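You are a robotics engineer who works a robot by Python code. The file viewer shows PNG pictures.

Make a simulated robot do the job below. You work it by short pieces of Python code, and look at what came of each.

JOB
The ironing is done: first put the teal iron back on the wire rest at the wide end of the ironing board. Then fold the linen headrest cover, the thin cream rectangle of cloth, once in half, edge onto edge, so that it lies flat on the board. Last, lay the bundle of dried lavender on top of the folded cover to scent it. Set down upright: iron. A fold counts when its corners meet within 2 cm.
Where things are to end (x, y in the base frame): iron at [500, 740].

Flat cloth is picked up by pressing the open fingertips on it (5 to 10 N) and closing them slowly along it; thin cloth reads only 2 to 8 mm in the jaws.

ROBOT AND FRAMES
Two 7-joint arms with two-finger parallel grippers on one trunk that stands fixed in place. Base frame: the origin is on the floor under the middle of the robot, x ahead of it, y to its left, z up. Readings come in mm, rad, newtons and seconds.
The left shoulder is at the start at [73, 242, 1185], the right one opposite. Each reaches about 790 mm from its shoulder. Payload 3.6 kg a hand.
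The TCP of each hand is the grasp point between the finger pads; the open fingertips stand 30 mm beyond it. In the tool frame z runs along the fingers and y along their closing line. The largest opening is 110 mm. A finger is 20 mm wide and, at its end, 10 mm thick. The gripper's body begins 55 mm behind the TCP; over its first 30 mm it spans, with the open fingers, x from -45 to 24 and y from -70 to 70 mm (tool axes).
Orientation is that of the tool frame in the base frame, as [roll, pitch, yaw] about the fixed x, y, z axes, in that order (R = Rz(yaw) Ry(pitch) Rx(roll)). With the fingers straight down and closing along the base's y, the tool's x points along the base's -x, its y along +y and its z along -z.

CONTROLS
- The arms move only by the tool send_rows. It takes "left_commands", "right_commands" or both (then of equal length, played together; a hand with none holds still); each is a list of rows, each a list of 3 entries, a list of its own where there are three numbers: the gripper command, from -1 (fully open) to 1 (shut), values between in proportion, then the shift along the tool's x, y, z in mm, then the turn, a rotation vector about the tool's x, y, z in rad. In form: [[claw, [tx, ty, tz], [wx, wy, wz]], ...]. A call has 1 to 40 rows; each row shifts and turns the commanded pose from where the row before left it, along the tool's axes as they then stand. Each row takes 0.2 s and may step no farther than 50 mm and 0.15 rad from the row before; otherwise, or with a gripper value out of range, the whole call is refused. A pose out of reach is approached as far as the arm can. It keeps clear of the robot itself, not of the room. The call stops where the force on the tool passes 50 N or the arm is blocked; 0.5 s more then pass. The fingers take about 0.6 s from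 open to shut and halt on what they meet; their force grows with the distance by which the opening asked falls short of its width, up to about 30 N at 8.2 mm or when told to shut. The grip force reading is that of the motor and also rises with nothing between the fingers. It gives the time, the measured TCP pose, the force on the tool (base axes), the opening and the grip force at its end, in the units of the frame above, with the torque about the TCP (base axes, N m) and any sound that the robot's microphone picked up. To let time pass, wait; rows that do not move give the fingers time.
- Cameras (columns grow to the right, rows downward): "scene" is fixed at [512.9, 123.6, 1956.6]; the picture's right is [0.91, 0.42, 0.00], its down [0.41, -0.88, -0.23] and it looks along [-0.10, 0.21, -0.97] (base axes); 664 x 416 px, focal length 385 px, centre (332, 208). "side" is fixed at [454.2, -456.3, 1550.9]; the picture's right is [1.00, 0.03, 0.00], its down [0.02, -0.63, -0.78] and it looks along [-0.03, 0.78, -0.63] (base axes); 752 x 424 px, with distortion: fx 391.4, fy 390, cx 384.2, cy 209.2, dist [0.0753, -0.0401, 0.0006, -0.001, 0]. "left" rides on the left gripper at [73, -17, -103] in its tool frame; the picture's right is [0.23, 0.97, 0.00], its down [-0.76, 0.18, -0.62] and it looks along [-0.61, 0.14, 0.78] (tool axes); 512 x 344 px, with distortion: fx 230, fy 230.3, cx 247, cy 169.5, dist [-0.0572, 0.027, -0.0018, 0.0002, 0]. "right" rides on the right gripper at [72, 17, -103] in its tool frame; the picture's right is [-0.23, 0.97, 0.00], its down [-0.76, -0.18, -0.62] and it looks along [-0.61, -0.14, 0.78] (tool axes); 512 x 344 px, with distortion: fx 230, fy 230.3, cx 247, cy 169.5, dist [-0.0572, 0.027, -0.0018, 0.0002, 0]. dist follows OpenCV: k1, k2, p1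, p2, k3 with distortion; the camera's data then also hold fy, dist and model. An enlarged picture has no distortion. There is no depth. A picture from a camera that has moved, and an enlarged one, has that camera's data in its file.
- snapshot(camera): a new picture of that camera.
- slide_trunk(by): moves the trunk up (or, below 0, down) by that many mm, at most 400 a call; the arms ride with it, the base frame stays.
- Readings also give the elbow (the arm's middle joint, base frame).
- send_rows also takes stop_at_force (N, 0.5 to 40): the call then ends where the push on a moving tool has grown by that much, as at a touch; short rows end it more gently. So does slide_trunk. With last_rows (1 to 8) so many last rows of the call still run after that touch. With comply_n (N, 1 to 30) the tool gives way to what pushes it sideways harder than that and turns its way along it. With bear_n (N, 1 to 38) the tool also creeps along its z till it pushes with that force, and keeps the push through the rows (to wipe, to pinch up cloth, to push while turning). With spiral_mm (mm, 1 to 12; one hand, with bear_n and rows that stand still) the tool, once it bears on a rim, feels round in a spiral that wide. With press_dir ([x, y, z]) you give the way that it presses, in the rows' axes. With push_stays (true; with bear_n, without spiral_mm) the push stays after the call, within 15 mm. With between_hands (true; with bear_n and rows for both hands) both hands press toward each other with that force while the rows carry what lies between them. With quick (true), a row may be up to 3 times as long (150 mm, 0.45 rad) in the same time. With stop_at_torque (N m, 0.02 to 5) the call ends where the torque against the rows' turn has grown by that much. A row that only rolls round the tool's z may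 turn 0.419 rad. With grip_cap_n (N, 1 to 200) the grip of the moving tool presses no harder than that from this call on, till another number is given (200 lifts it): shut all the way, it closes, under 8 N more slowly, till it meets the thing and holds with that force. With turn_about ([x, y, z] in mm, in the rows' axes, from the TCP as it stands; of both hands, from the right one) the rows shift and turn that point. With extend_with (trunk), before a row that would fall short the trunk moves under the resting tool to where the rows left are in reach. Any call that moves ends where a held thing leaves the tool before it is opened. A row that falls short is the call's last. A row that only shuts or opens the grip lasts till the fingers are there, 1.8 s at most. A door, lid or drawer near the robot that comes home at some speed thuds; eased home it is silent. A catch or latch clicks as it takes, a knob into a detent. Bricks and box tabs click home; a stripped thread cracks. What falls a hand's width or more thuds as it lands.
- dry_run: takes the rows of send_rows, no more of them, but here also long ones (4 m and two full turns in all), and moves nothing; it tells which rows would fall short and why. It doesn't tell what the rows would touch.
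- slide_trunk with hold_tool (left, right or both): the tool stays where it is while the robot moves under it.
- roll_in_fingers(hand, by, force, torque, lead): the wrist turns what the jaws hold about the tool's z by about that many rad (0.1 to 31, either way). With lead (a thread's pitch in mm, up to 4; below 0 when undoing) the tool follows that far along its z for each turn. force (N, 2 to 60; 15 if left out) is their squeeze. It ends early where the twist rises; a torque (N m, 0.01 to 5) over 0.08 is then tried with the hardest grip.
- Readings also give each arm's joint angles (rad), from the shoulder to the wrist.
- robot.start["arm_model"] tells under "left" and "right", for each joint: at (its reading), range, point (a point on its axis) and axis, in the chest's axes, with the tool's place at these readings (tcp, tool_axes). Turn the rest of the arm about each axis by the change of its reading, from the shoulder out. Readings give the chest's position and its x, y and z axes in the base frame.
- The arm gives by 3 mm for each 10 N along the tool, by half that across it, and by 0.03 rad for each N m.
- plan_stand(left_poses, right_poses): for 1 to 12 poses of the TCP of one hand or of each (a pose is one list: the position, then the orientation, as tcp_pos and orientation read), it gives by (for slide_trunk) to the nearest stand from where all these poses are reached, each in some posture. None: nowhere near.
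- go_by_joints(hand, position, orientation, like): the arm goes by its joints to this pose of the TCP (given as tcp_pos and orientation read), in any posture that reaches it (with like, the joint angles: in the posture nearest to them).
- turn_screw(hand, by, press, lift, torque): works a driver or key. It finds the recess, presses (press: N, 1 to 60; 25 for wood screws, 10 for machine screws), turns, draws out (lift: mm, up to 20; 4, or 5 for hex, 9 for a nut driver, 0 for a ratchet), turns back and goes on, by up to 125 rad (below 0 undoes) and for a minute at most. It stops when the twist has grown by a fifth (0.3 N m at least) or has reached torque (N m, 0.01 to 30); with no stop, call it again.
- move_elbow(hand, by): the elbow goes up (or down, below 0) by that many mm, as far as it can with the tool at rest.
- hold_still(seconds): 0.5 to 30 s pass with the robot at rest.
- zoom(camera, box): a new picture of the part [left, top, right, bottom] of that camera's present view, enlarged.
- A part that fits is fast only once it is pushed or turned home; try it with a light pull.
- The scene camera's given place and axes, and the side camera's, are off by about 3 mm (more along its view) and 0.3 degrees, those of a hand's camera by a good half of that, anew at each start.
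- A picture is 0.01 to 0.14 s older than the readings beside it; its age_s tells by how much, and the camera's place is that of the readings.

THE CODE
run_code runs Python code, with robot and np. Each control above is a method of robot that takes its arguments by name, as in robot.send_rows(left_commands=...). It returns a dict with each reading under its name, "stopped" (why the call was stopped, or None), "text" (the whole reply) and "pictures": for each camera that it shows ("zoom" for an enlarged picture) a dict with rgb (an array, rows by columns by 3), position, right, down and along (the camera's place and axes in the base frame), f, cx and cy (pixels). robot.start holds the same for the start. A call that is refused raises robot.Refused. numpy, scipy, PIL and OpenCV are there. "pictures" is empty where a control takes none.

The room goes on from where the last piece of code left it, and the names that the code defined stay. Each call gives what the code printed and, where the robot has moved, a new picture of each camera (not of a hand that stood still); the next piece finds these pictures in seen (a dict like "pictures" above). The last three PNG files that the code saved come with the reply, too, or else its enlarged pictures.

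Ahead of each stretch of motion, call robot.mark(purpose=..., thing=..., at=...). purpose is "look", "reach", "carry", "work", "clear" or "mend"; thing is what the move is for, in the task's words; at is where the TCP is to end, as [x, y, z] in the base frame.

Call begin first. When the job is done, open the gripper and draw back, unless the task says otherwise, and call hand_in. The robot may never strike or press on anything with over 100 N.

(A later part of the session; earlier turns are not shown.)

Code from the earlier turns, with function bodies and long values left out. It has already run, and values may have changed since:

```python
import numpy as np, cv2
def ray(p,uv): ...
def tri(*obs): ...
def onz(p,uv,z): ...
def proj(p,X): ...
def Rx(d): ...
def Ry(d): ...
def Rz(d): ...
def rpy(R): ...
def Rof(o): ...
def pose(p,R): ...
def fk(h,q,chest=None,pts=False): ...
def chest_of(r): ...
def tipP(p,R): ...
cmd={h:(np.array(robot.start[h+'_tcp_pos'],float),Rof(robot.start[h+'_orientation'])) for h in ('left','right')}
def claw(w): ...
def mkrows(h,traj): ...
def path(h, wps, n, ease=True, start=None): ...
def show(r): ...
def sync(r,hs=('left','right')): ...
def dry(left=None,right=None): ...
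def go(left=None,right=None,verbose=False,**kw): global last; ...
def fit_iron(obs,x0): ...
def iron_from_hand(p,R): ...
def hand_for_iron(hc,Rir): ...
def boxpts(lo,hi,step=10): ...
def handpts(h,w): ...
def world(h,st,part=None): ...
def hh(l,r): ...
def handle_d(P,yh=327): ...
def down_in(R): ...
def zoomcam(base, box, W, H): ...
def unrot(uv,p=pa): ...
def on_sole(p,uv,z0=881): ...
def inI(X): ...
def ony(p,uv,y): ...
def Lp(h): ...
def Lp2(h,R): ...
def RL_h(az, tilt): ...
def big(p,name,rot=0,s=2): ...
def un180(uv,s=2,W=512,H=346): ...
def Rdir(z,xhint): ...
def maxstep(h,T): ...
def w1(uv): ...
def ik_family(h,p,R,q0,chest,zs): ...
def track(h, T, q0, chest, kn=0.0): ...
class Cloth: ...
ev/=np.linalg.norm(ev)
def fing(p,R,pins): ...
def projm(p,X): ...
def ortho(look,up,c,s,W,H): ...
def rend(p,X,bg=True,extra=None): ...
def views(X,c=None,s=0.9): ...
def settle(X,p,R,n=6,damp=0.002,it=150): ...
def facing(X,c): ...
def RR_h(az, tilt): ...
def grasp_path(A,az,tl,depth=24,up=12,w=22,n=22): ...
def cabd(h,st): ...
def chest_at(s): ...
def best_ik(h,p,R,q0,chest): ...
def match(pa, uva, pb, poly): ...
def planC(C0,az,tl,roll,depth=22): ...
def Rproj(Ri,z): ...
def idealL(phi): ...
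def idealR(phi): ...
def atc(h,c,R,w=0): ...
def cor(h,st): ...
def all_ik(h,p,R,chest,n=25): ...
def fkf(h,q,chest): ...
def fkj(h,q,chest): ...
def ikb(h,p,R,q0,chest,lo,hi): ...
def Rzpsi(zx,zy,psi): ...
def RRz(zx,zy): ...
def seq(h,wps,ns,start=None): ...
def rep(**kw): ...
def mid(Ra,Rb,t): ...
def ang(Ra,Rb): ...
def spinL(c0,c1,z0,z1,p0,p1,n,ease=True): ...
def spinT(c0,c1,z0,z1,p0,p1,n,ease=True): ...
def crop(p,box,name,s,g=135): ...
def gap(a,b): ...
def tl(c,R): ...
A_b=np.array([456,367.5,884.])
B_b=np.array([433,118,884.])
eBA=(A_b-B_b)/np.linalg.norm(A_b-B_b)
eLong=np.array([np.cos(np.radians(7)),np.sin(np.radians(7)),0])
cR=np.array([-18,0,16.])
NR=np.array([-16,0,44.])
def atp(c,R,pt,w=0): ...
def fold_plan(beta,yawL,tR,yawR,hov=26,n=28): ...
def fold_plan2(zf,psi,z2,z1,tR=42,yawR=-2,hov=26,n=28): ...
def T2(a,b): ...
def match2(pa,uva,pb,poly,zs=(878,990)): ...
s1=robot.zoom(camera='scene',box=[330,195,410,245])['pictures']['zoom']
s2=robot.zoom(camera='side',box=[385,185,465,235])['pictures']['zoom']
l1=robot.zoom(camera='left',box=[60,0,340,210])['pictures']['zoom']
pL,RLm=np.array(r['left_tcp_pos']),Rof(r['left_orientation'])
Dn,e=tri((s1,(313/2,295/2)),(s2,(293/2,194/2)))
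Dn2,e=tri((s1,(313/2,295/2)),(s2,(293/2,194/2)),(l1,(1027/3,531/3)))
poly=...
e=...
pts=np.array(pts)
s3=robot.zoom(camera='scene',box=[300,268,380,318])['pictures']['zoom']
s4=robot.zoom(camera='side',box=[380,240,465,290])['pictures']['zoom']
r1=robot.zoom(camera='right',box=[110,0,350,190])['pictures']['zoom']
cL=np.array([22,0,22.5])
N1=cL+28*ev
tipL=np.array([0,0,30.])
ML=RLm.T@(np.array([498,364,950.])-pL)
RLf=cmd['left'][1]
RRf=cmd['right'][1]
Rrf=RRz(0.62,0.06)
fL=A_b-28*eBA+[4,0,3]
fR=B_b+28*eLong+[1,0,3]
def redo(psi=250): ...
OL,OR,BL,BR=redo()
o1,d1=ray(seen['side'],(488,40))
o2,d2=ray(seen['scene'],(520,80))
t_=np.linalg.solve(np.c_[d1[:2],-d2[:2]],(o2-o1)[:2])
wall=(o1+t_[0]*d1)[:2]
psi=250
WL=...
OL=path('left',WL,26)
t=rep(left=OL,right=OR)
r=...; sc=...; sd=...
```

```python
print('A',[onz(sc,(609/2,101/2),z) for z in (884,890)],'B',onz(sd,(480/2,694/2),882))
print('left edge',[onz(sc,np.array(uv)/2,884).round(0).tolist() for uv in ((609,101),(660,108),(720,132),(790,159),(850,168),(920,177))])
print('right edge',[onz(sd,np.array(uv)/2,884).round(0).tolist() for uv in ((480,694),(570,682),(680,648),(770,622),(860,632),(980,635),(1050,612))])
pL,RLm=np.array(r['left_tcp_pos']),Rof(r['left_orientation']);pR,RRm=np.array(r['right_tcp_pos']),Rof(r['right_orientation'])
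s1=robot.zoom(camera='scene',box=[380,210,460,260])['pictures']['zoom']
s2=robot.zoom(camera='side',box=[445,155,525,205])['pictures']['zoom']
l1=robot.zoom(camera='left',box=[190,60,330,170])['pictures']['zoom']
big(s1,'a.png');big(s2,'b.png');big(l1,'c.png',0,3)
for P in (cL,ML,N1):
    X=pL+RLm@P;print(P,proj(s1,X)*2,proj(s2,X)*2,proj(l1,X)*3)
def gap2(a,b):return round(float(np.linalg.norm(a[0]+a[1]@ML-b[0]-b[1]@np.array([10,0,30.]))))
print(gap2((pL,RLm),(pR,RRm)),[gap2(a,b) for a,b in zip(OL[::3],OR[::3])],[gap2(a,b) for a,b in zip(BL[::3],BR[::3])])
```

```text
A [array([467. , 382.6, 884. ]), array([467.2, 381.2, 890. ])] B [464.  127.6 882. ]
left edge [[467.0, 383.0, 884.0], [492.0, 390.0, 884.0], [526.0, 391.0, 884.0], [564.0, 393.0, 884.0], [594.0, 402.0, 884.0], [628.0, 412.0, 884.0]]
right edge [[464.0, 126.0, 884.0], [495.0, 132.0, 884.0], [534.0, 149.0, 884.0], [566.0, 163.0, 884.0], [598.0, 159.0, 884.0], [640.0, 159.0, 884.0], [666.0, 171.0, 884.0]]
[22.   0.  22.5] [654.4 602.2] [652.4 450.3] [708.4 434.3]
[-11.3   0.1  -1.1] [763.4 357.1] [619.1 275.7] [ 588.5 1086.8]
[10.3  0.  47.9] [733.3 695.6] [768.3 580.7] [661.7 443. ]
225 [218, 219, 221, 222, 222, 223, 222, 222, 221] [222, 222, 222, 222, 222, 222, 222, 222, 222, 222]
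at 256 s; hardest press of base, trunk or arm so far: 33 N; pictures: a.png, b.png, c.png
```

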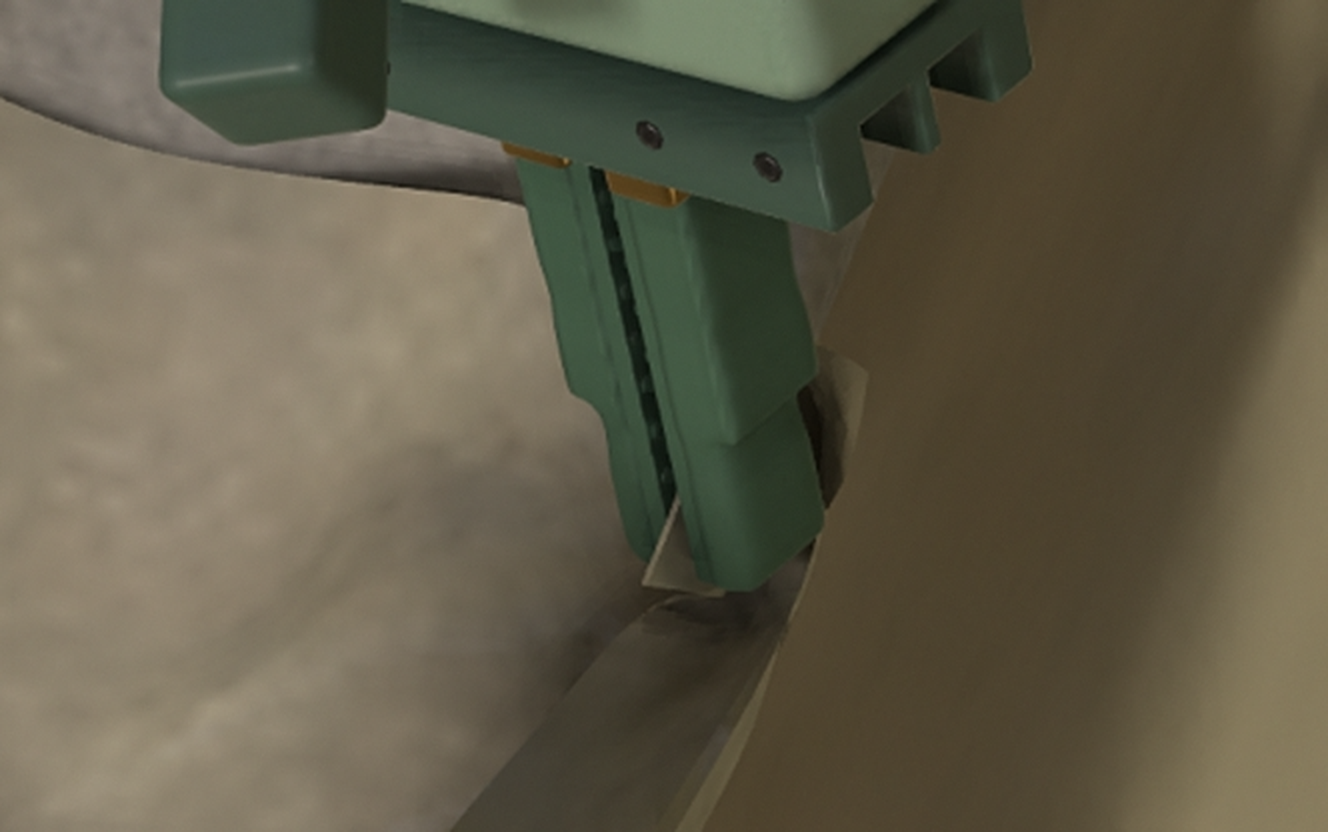

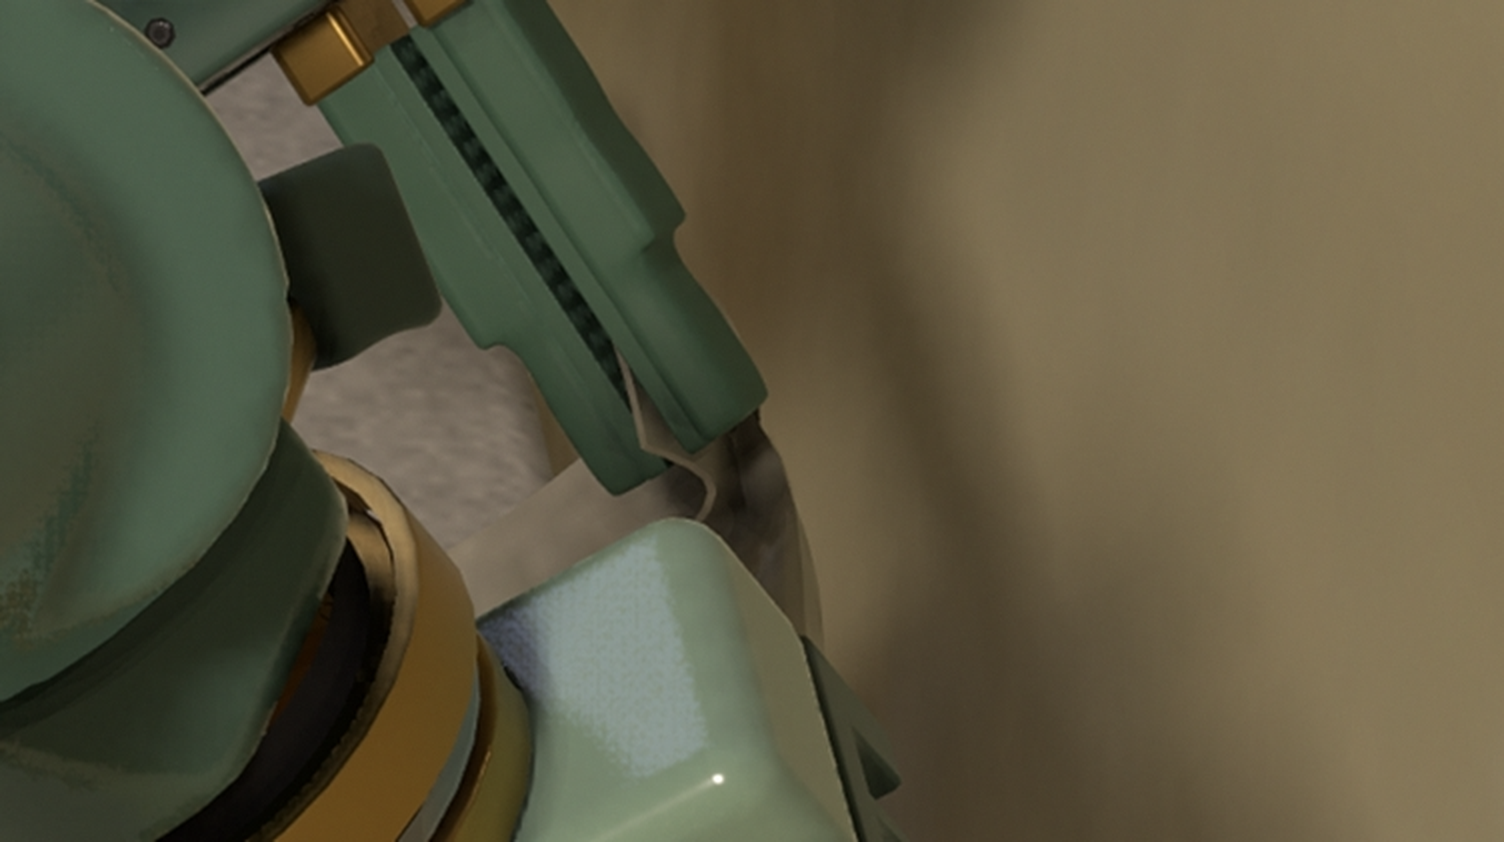

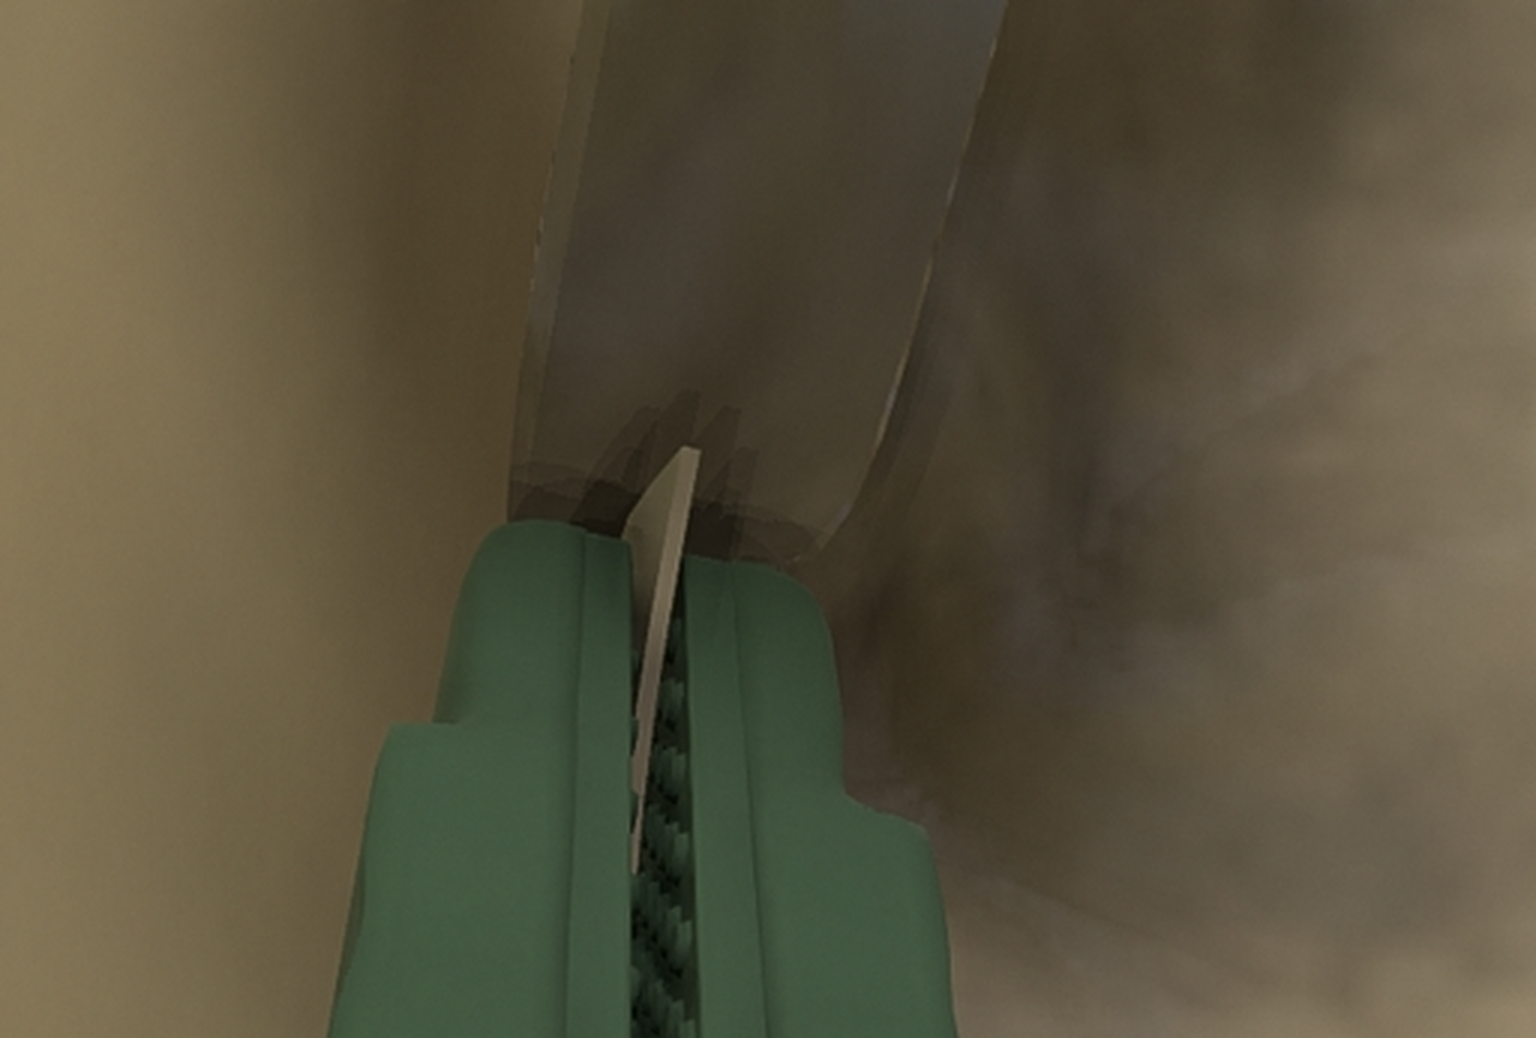

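```python
A_b=np.array([467,382.5,884.]);B_b=np.array([464,127.5,884.])
eBA=(A_b-B_b)/np.linalg.norm(A_b-B_b);eLong=np.array([np.cos(np.radians(10)),np.sin(np.radians(10)),0])
fL=A_b-28*eBA+[4,0,3];fR=B_b+28*eLong+[1,0,3]
RRf=Rz(2)@RRz(np.sin(np.radians(42)),0)
WL=[atp((618,352,960),Rzpsi(0.3,-0.56,180+(psi-180)*0.55),tipL),atp((560,362,928),Rzpsi(0.0,-0.55,180+(psi-180)*0.15),tipL),atp(fL+[44,3,8],Rzpsi(-0.22,-0.55,180),N1),atp(fL+[8,0,1],RLf,N1)]
WR=[atp((620,139,950),mid(Rrf,RRf,0.4),NR),atp((566,142,920),RRf,NR),atp(fR+[42,6,10],RRf,NR),atp(fR+[8,1,2],RRf,NR)]
BL=path('left',WL,28);BR=path('right',WR,28)
t=rep(left=BL,right=BR);print(t)
print([gap(a,b) for a,b in zip(BL[::3],BR[::3])],[gap2(a,b) for a,b in zip(BL[::3],BR[::3])],maxstep('left',BL))
print('low L',[int(world('left',a)[:,2].min()) for a in BL[::3]],'R',[int(world('right',a)[:,2].min()) for a in BR[::3]])
print('M dist',[int(np.hypot(*((a[0]+a[1]@ML)-[630,0,885])[[0,2]])) for a in BL[::3]])
if 'every' in t:
    robot.mark(purpose='work',thing='linen headrest cover',at=[float(x) for x in BR[-1][0]])
    r=go(left=BL,right=BR)
    sc=robot.zoom(camera='scene',box=[290,190,450,335])['pictures']['zoom']
    sd=robot.zoom(camera='side',box=[355,180,505,290])['pictures']['zoom']
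    big(sc,'a.png');big(sd,'b.png')
```

```text
every row is in reach
[187, 184, 181, 182, 185, 190, 198, 205, 206, 206] [221, 217, 213, 212, 214, 216, 219, 223, 224, 223] (np.float64(9.2), np.float64(0.075))
low L [971, 968, 963, 955, 945, 930, 913, 898, 893, 891] R [974, 970, 963, 953, 940, 925, 909, 898, 894, 892]
M dist [114, 111, 106, 100, 93, 89, 89, 95, 111, 123]
stopped: None t 262.4
left [506.2, 382.2, 929.4] [-2.546, -0.233, 3.119] F [-0.5, -1.5, 0.3] T [-0.04, 0.05, 0.06] open 2.0 grip 30.4 elbow [258.0, 512.6, 1043.8] q [1.428, 1.129, -1.014, 1.381, 2.824, -2.255, 1.178]
right [470.3, 150.2, 921.2] [2.411, -0.004, 1.606] F [0.5, 1.2, -0.8] T [0.02, 0.02, 0.02] open 1.9 grip 29.7 elbow [365.3, -107.6, 1207.7] q [2.297, -0.363, -1.988, 1.635, -2.281, 1.482, 0.07]
chest [89.2, 0.2, 1091.6] [[0.9691, -0.0001, -0.2468], [0.0, 1.0, -0.0002], [0.2468, 0.0002, 0.9691]] [-204.0, 559.0]
at 262 s; hardest press of base, trunk or arm so far: 33 N; pictures: scene, right, left, side, a.png, b.png
```

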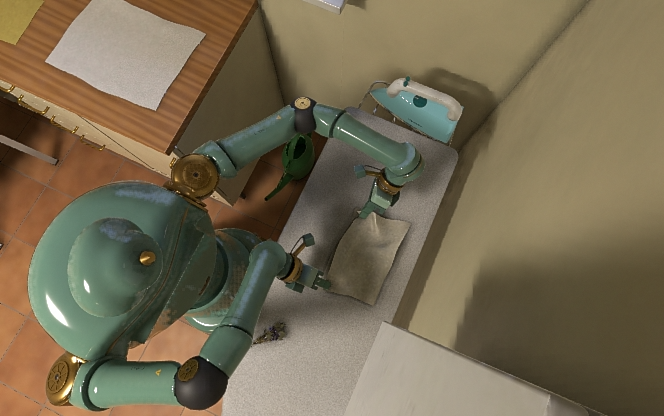

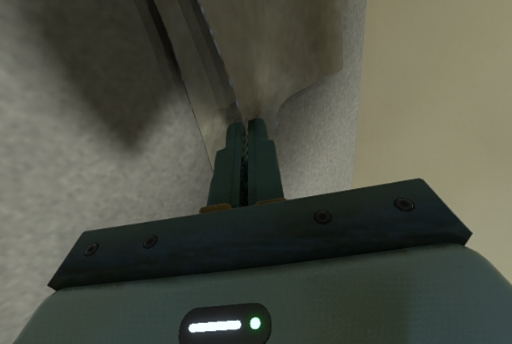

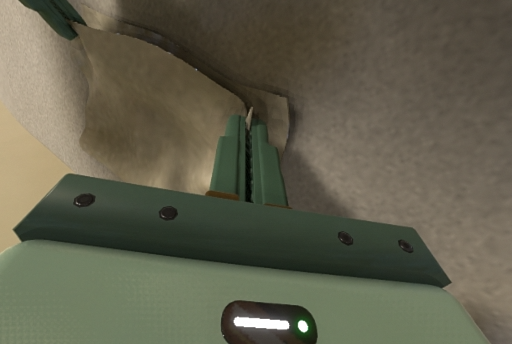

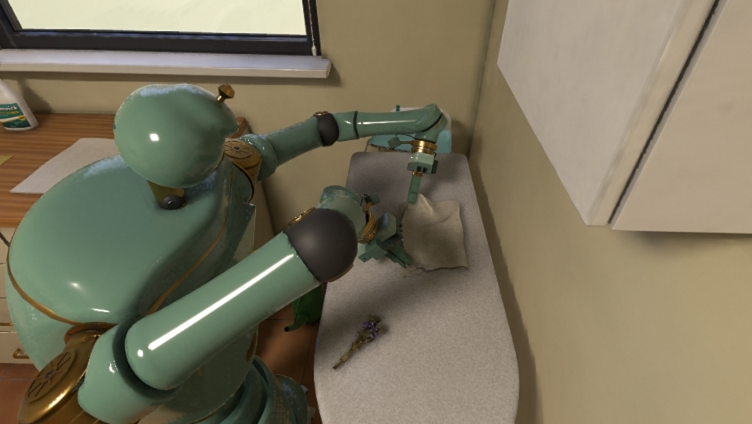

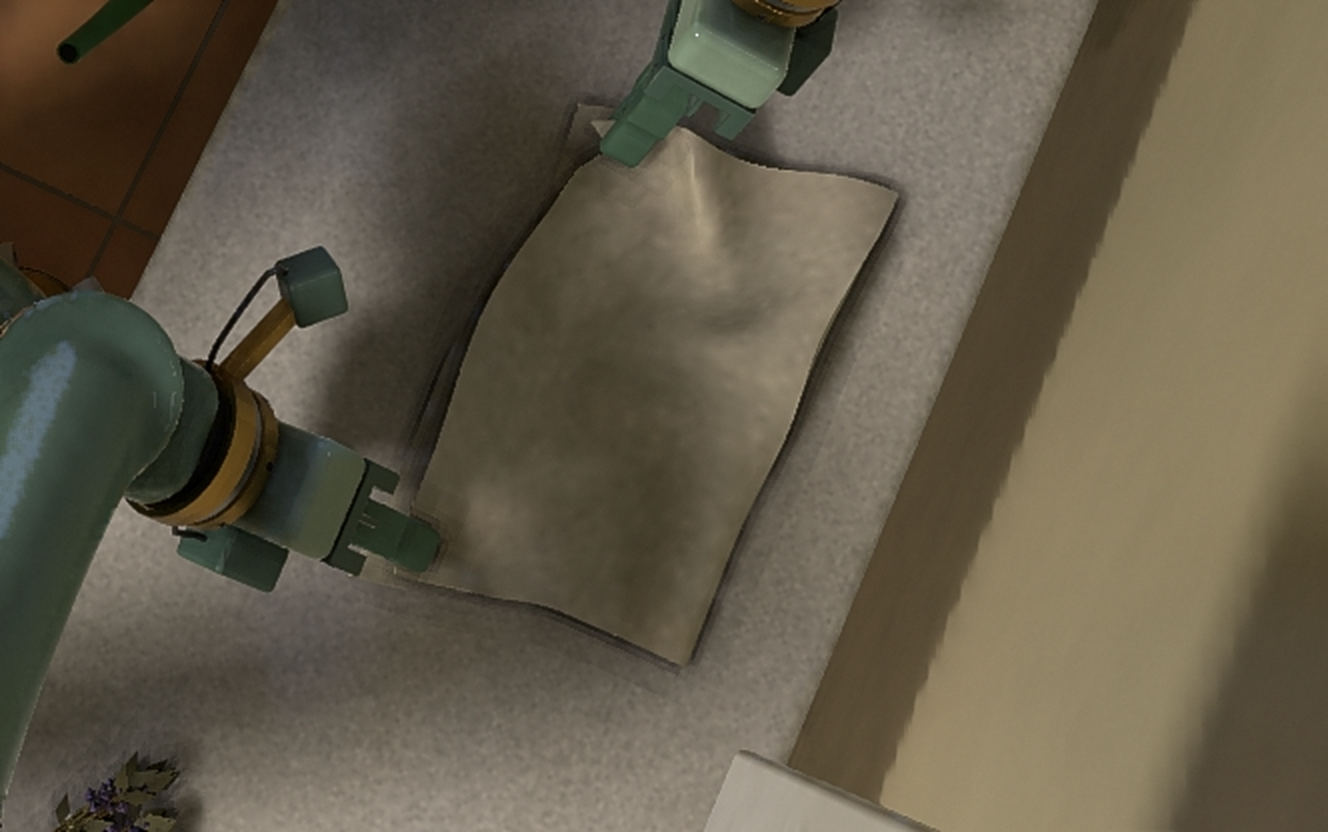

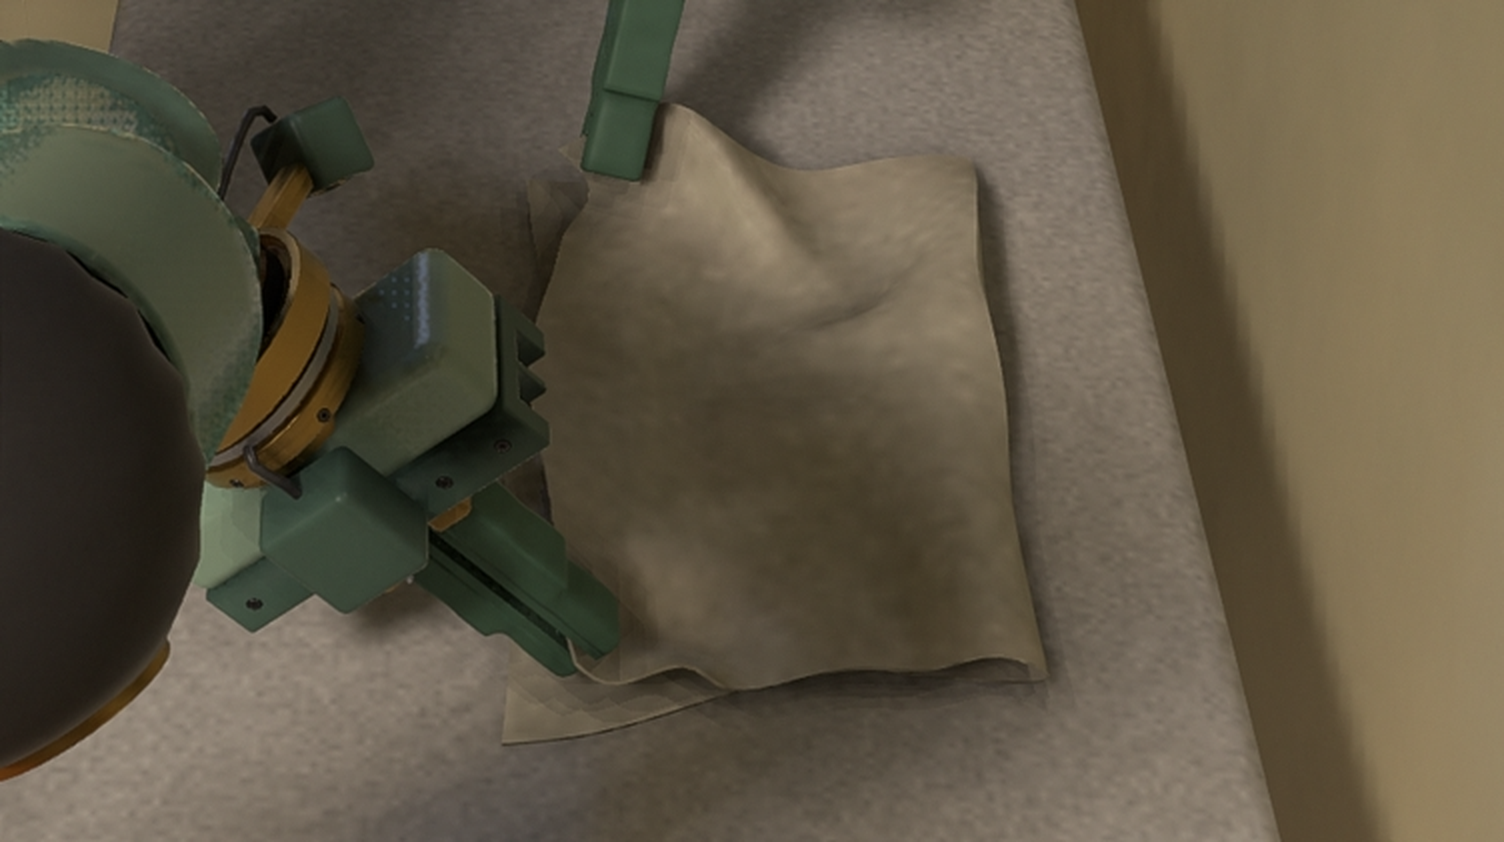

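```python
pL,RLm=np.array(r['left_tcp_pos']),Rof(r['left_orientation']);pR,RRm=np.array(r['right_tcp_pos']),Rof(r['right_orientation'])
print('crease R',T2((683,667),(1045,678)),'crease L',T2((897,190),(976,166)))
print('A',T2((577,105),(528,180)),'B',onz(sd,(502/2,743/2),882))
print('D',T2((591,122),(560,151)),pL+RLm@cL,'C',pR+RRm@cR)
poly=np.array([(660,103),(685,107),(720,133),(760,158),(800,168),(850,166),(900,158),(945,155),(976,166)])/2
pts=[pL+RLm@cL]
for uv in ((680,126),(700,138),(730,155),(770,167),(820,172),(860,178),(897,190)):
    P,e=match2(sc,np.array(uv)/2,sd,poly);pts.append(P);print(P,e)
pts=np.array(pts);print('left top length',np.linalg.norm(np.diff(pts,axis=0),axis=1).sum())
poly=np.array([(575,665),(595,681),(630,678),(680,668),(700,673),(735,689),(790,681),(850,670),(930,668),(990,658),(1025,660),(1045,678)])/2
pts=[pR+RRm@cR]
for uv in ((425,582),(455,590),(490,598),(535,603),(575,616),(625,640),(660,657),(683,667)):
    P,e=match2(sc,np.array(uv)/2,sd,poly);pts.append(P);print(P,e)
pts=np.array(pts);print('right top length',np.linalg.norm(np.diff(pts,axis=0),axis=1).sum())
```

```text
crease R (array([622.5, 153.8, 887.2]), array([1.2, 1.2])) crease L (array([630.6, 408.9, 881. ]), array([2.5, 2.5]))
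A (array([468.4, 379.8, 893.2]), array([1.6, 1.6])) B [463.1 127.6 882. ]
D (array([479. , 369.8, 914.2]), array([1.6, 1.6])) [480.2 370.2 916.4] C [481.6 132.6 909.2]
[517. 383. 925.] 0.2
[528. 383. 920.] 0.2
[545. 385. 906.] 0.2
[566. 391. 892.] 0.2
[590. 400. 887.] 0.3
[609. 406. 886.] 0.2
[628. 409. 883.] 0.1
left top length 165.57959294225353
[495. 139. 898.] 0.2
[509. 141. 899.] 0.3
[526. 145. 892.] 0.2
[546. 152. 884.] 0.1
[566. 154. 888.] 0.4
[591. 154. 890.] 0.4
[609. 153. 895.] 0.3
[621. 154. 890.] 0.3
right top length 151.55579792037665
at 262 s; hardest press of base, trunk or arm so far: 33 N; pictures: none, as the robot has not moved
```

```python
pl,Rl=cmd['left'];pr,Rr=cmd['right']
pl1=pl+[-6,0,-2];pr1=pr+[-9,-2,-3]
TL=path('left',[(pl1,Rl,0)],4);TR=path('right',[(pr1,Rr,0)],4)
w=16
pl2=pl1-Rl[:,1]*(w/2-1);pr2=pr1+Rr[:,1]*(w/2-1)
CL=path('left',[(pl2,Rl,w)],3,ease=False,start=TL[-1]);CR=path('right',[(pr2,Rr,w)],3,ease=False,start=TR[-1])
CL+=[CL[-1]];CR+=[CR[-1]]
CL+=path('left',[(pl2+[0,16,6],Rl,w),(pl2+[2,36,20],Rl,w),(pl2+[4,70,75],Rl,w)],12,start=CL[-1])
CR+=path('right',[(pr2+[-14,-3,5],Rr,w),(pr2+[-28,-12,20],Rr,w),(pr2+[-36,-45,70],Rr,w)],12,start=CR[-1])
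t=rep(left=TL+CL,right=TR+CR);print(t)
if 'every' in t:
    r=go(left=TL,right=TR)
    robot.mark(purpose='clear',thing='linen headrest cover',at=[float(x) for x in CR[-1][0]])
    r=go(left=CL,right=CR)
    sc=robot.zoom(camera='scene',box=[290,190,450,335])['pictures']['zoom']
    sd=robot.zoom(camera='side',box=[355,180,505,290])['pictures']['zoom']
    big(sc,'a.png');big(sd,'b.png')
```

```text
left hand would fall short: row 12, 13, 14, 15, 16, 17, 18, 19, 20 (row 12: joint 5 at its end (1 is at the shoulder); short by 11.0 mm and 0.0 rad; another posture of the arm reaches the last pose; with extend_with the robot looks for a place from which the r
at 262 s; hardest press of base, trunk or arm so far: 33 N; pictures: scene, side
```

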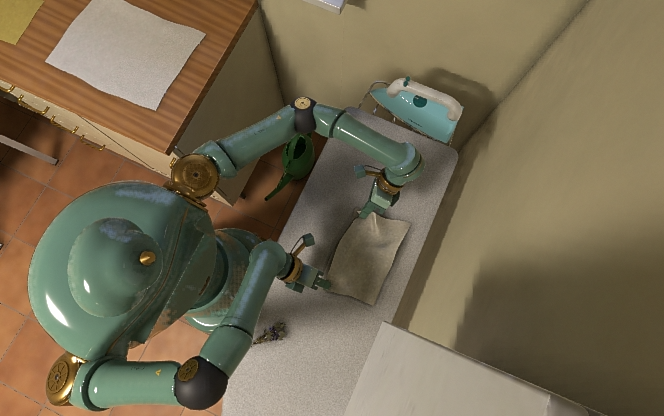

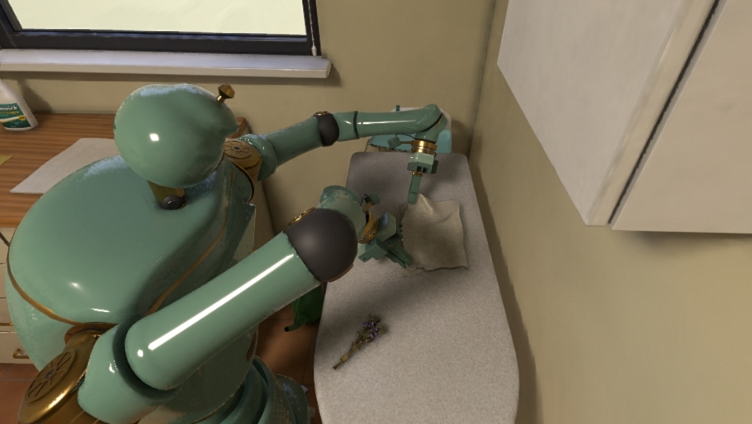

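```python
CL=path('left',[(pl2,Rl,w)],3,ease=False,start=TL[-1]);CL+=[CL[-1]]
tp=pl2+30*Rl[:,2]
CL+=path('left',[atp(tp+[0,16,6],Rzpsi(-0.19,-0.53,180),tipL,w),atp(tp+[0,38,20],Rzpsi(-0.06,-0.5,180),tipL,w),atp(tp+[-5,85,85],Rzpsi(0.25,-0.35,180),tipL,w)],12,start=CL[-1])
t=rep(left=TL+CL,right=TR+CR);print(t,maxstep('left',TL+CL))
if 'every' in t:
    r=go(left=TL,right=TR)
    robot.mark(purpose='clear',thing='linen headrest cover',at=[float(x) for x in CR[-1][0]])
    r=go(left=CL,right=CR)
    sc=robot.zoom(camera='scene',box=[290,190,450,335])['pictures']['zoom']
    sd=robot.zoom(camera='side',box=[355,180,505,290])['pictures']['zoom']
    big(sc,'a.png');big(sd,'b.png')
```

```text
every row is in reach (np.float64(13.7), np.float64(0.068))
stopped: None t 263.5
left [499.9, 380.4, 925.5] [-2.547, -0.233, 3.119] F [-0.5, -0.6, 0.1] T [-0.06, 0.0, 0.06] open 2.0 grip 30.4 elbow [252.2, 517.0, 1040.5] q [1.407, 1.15, -1.007, 1.415, 2.815, -2.229, 1.169]
right [462.0, 149.3, 917.9] [2.41, -0.003, 1.604] F [-0.6, 0.9, 0.6] T [0.04, 0.02, 0.01] open 1.9 grip 29.7 elbow [362.6, -104.3, 1208.3] q [2.3, -0.37, -1.986, 1.665, -2.292, 1.494, 0.099]
chest [89.2, 0.3, 1091.6] [[0.9691, -0.0001, -0.2467], [0.0, 1.0, -0.0004], [0.2467, 0.0004, 0.9691]] [-204.0, 559.0]
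stopped: None t 267.2
left [474.2, 453.5, 1018.4] [-2.778, 0.274, -3.043] F [-0.1, -0.1, 0.2] T [-0.04, -0.01, -0.01] open 15.9 grip 0.1 elbow [150.7, 552.6, 1086.6] q [1.374, 1.522, -0.775, 1.765, 2.468, -1.869, 0.927]
right [431.2, 104.1, 991.9] [2.405, -0.006, 1.604] F [-0.6, 0.4, 0.3] T [0.02, 0.02, -0.02] open 15.3 grip 0.1 elbow [347.2, -153.3, 1266.6] q [2.487, -0.194, -1.843, 1.909, -2.208, 1.581, 0.073]
chest [89.2, 0.1, 1091.6] [[0.9691, -0.0001, -0.2468], [0.0, 1.0, -0.0002], [0.2468, 0.0002, 0.9691]] [-204.0, 559.0]
at 267 s; hardest press of base, trunk or arm so far: 33 N; pictures: scene, right, left, side, a.png, b.png
```

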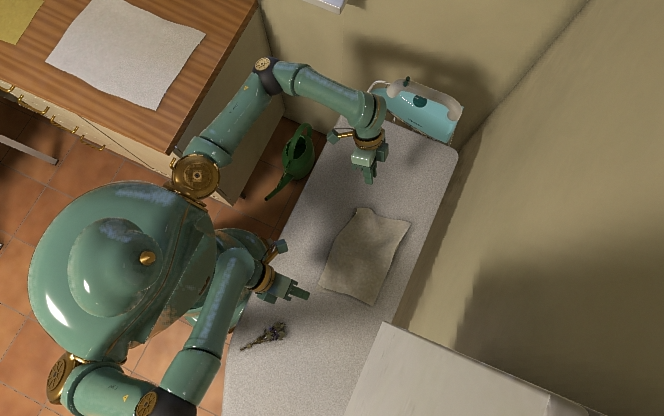

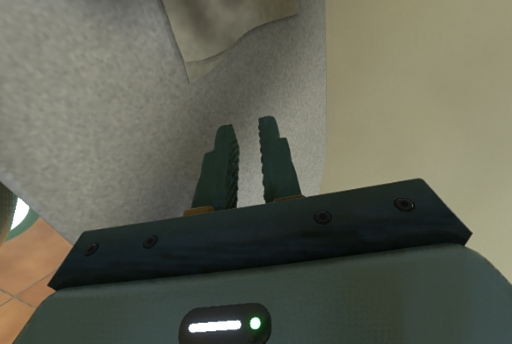

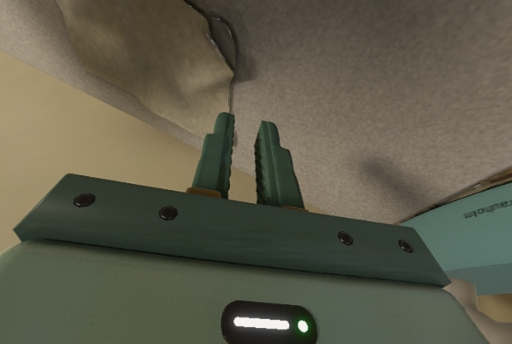

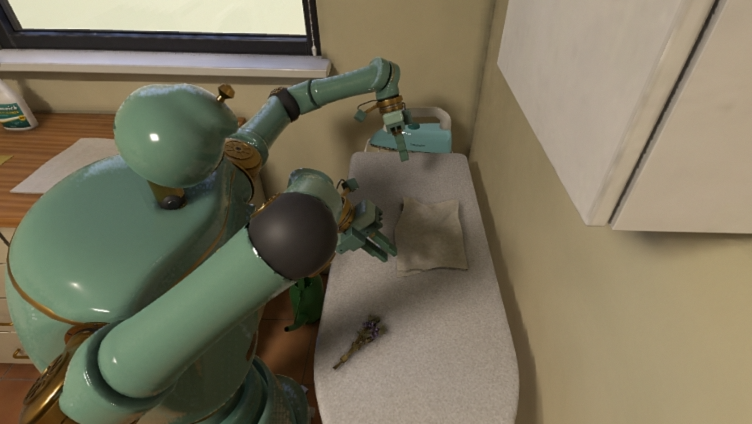

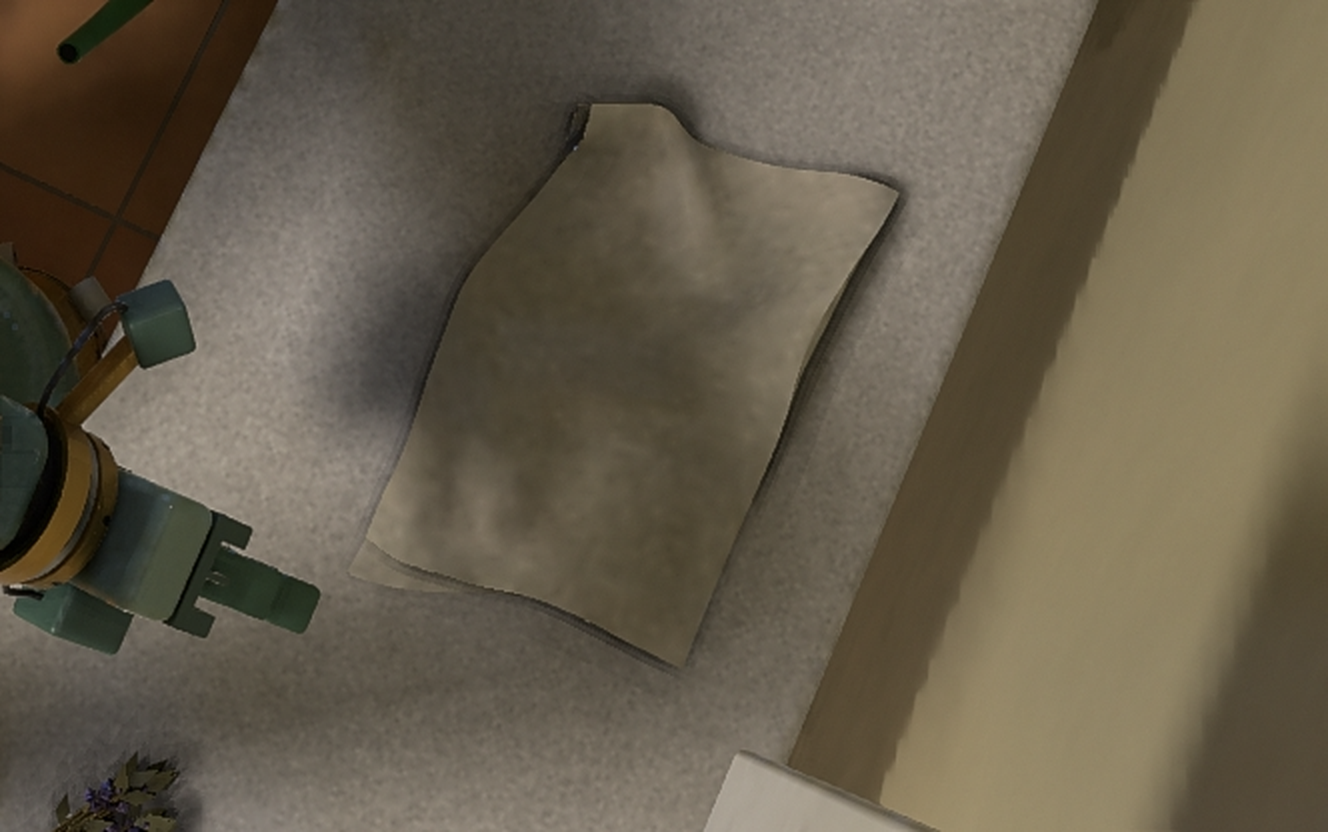

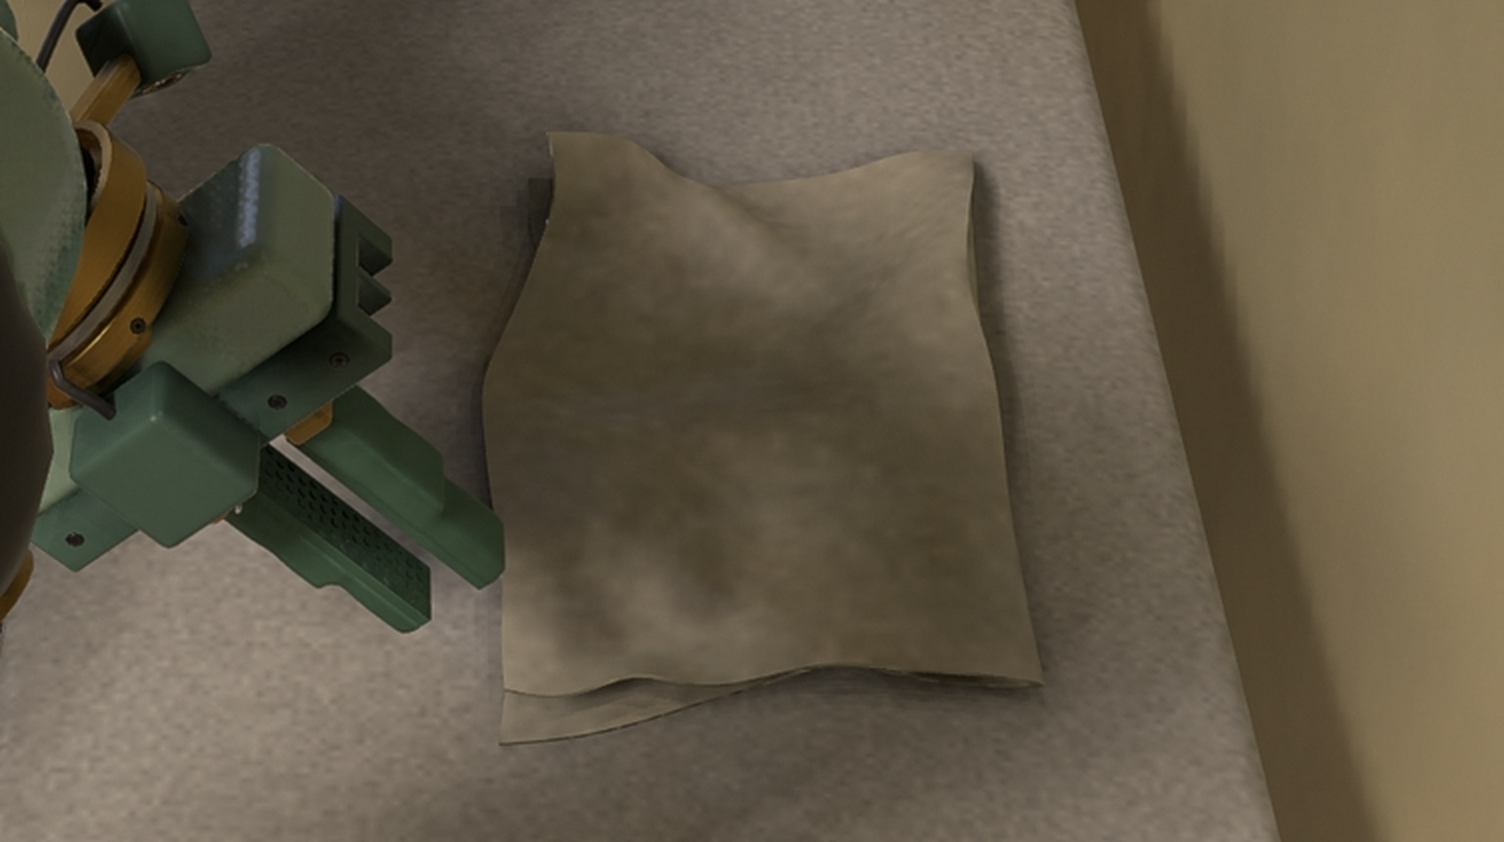

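```python
s3=robot.zoom(camera='scene',box=[290,262,370,312])['pictures']['zoom']
s4=robot.zoom(camera='side',box=[365,240,450,290])['pictures']['zoom']
r1=robot.zoom(camera='right',box=[150,10,300,110])['pictures']['zoom']
big(s3,'a.png');big(s4,'b.png');big(r1,'c.png',0,3)
```

```text
at 267 s; hardest press of base, trunk or arm so far: 33 N; pictures: a.png, b.png, c.png
```

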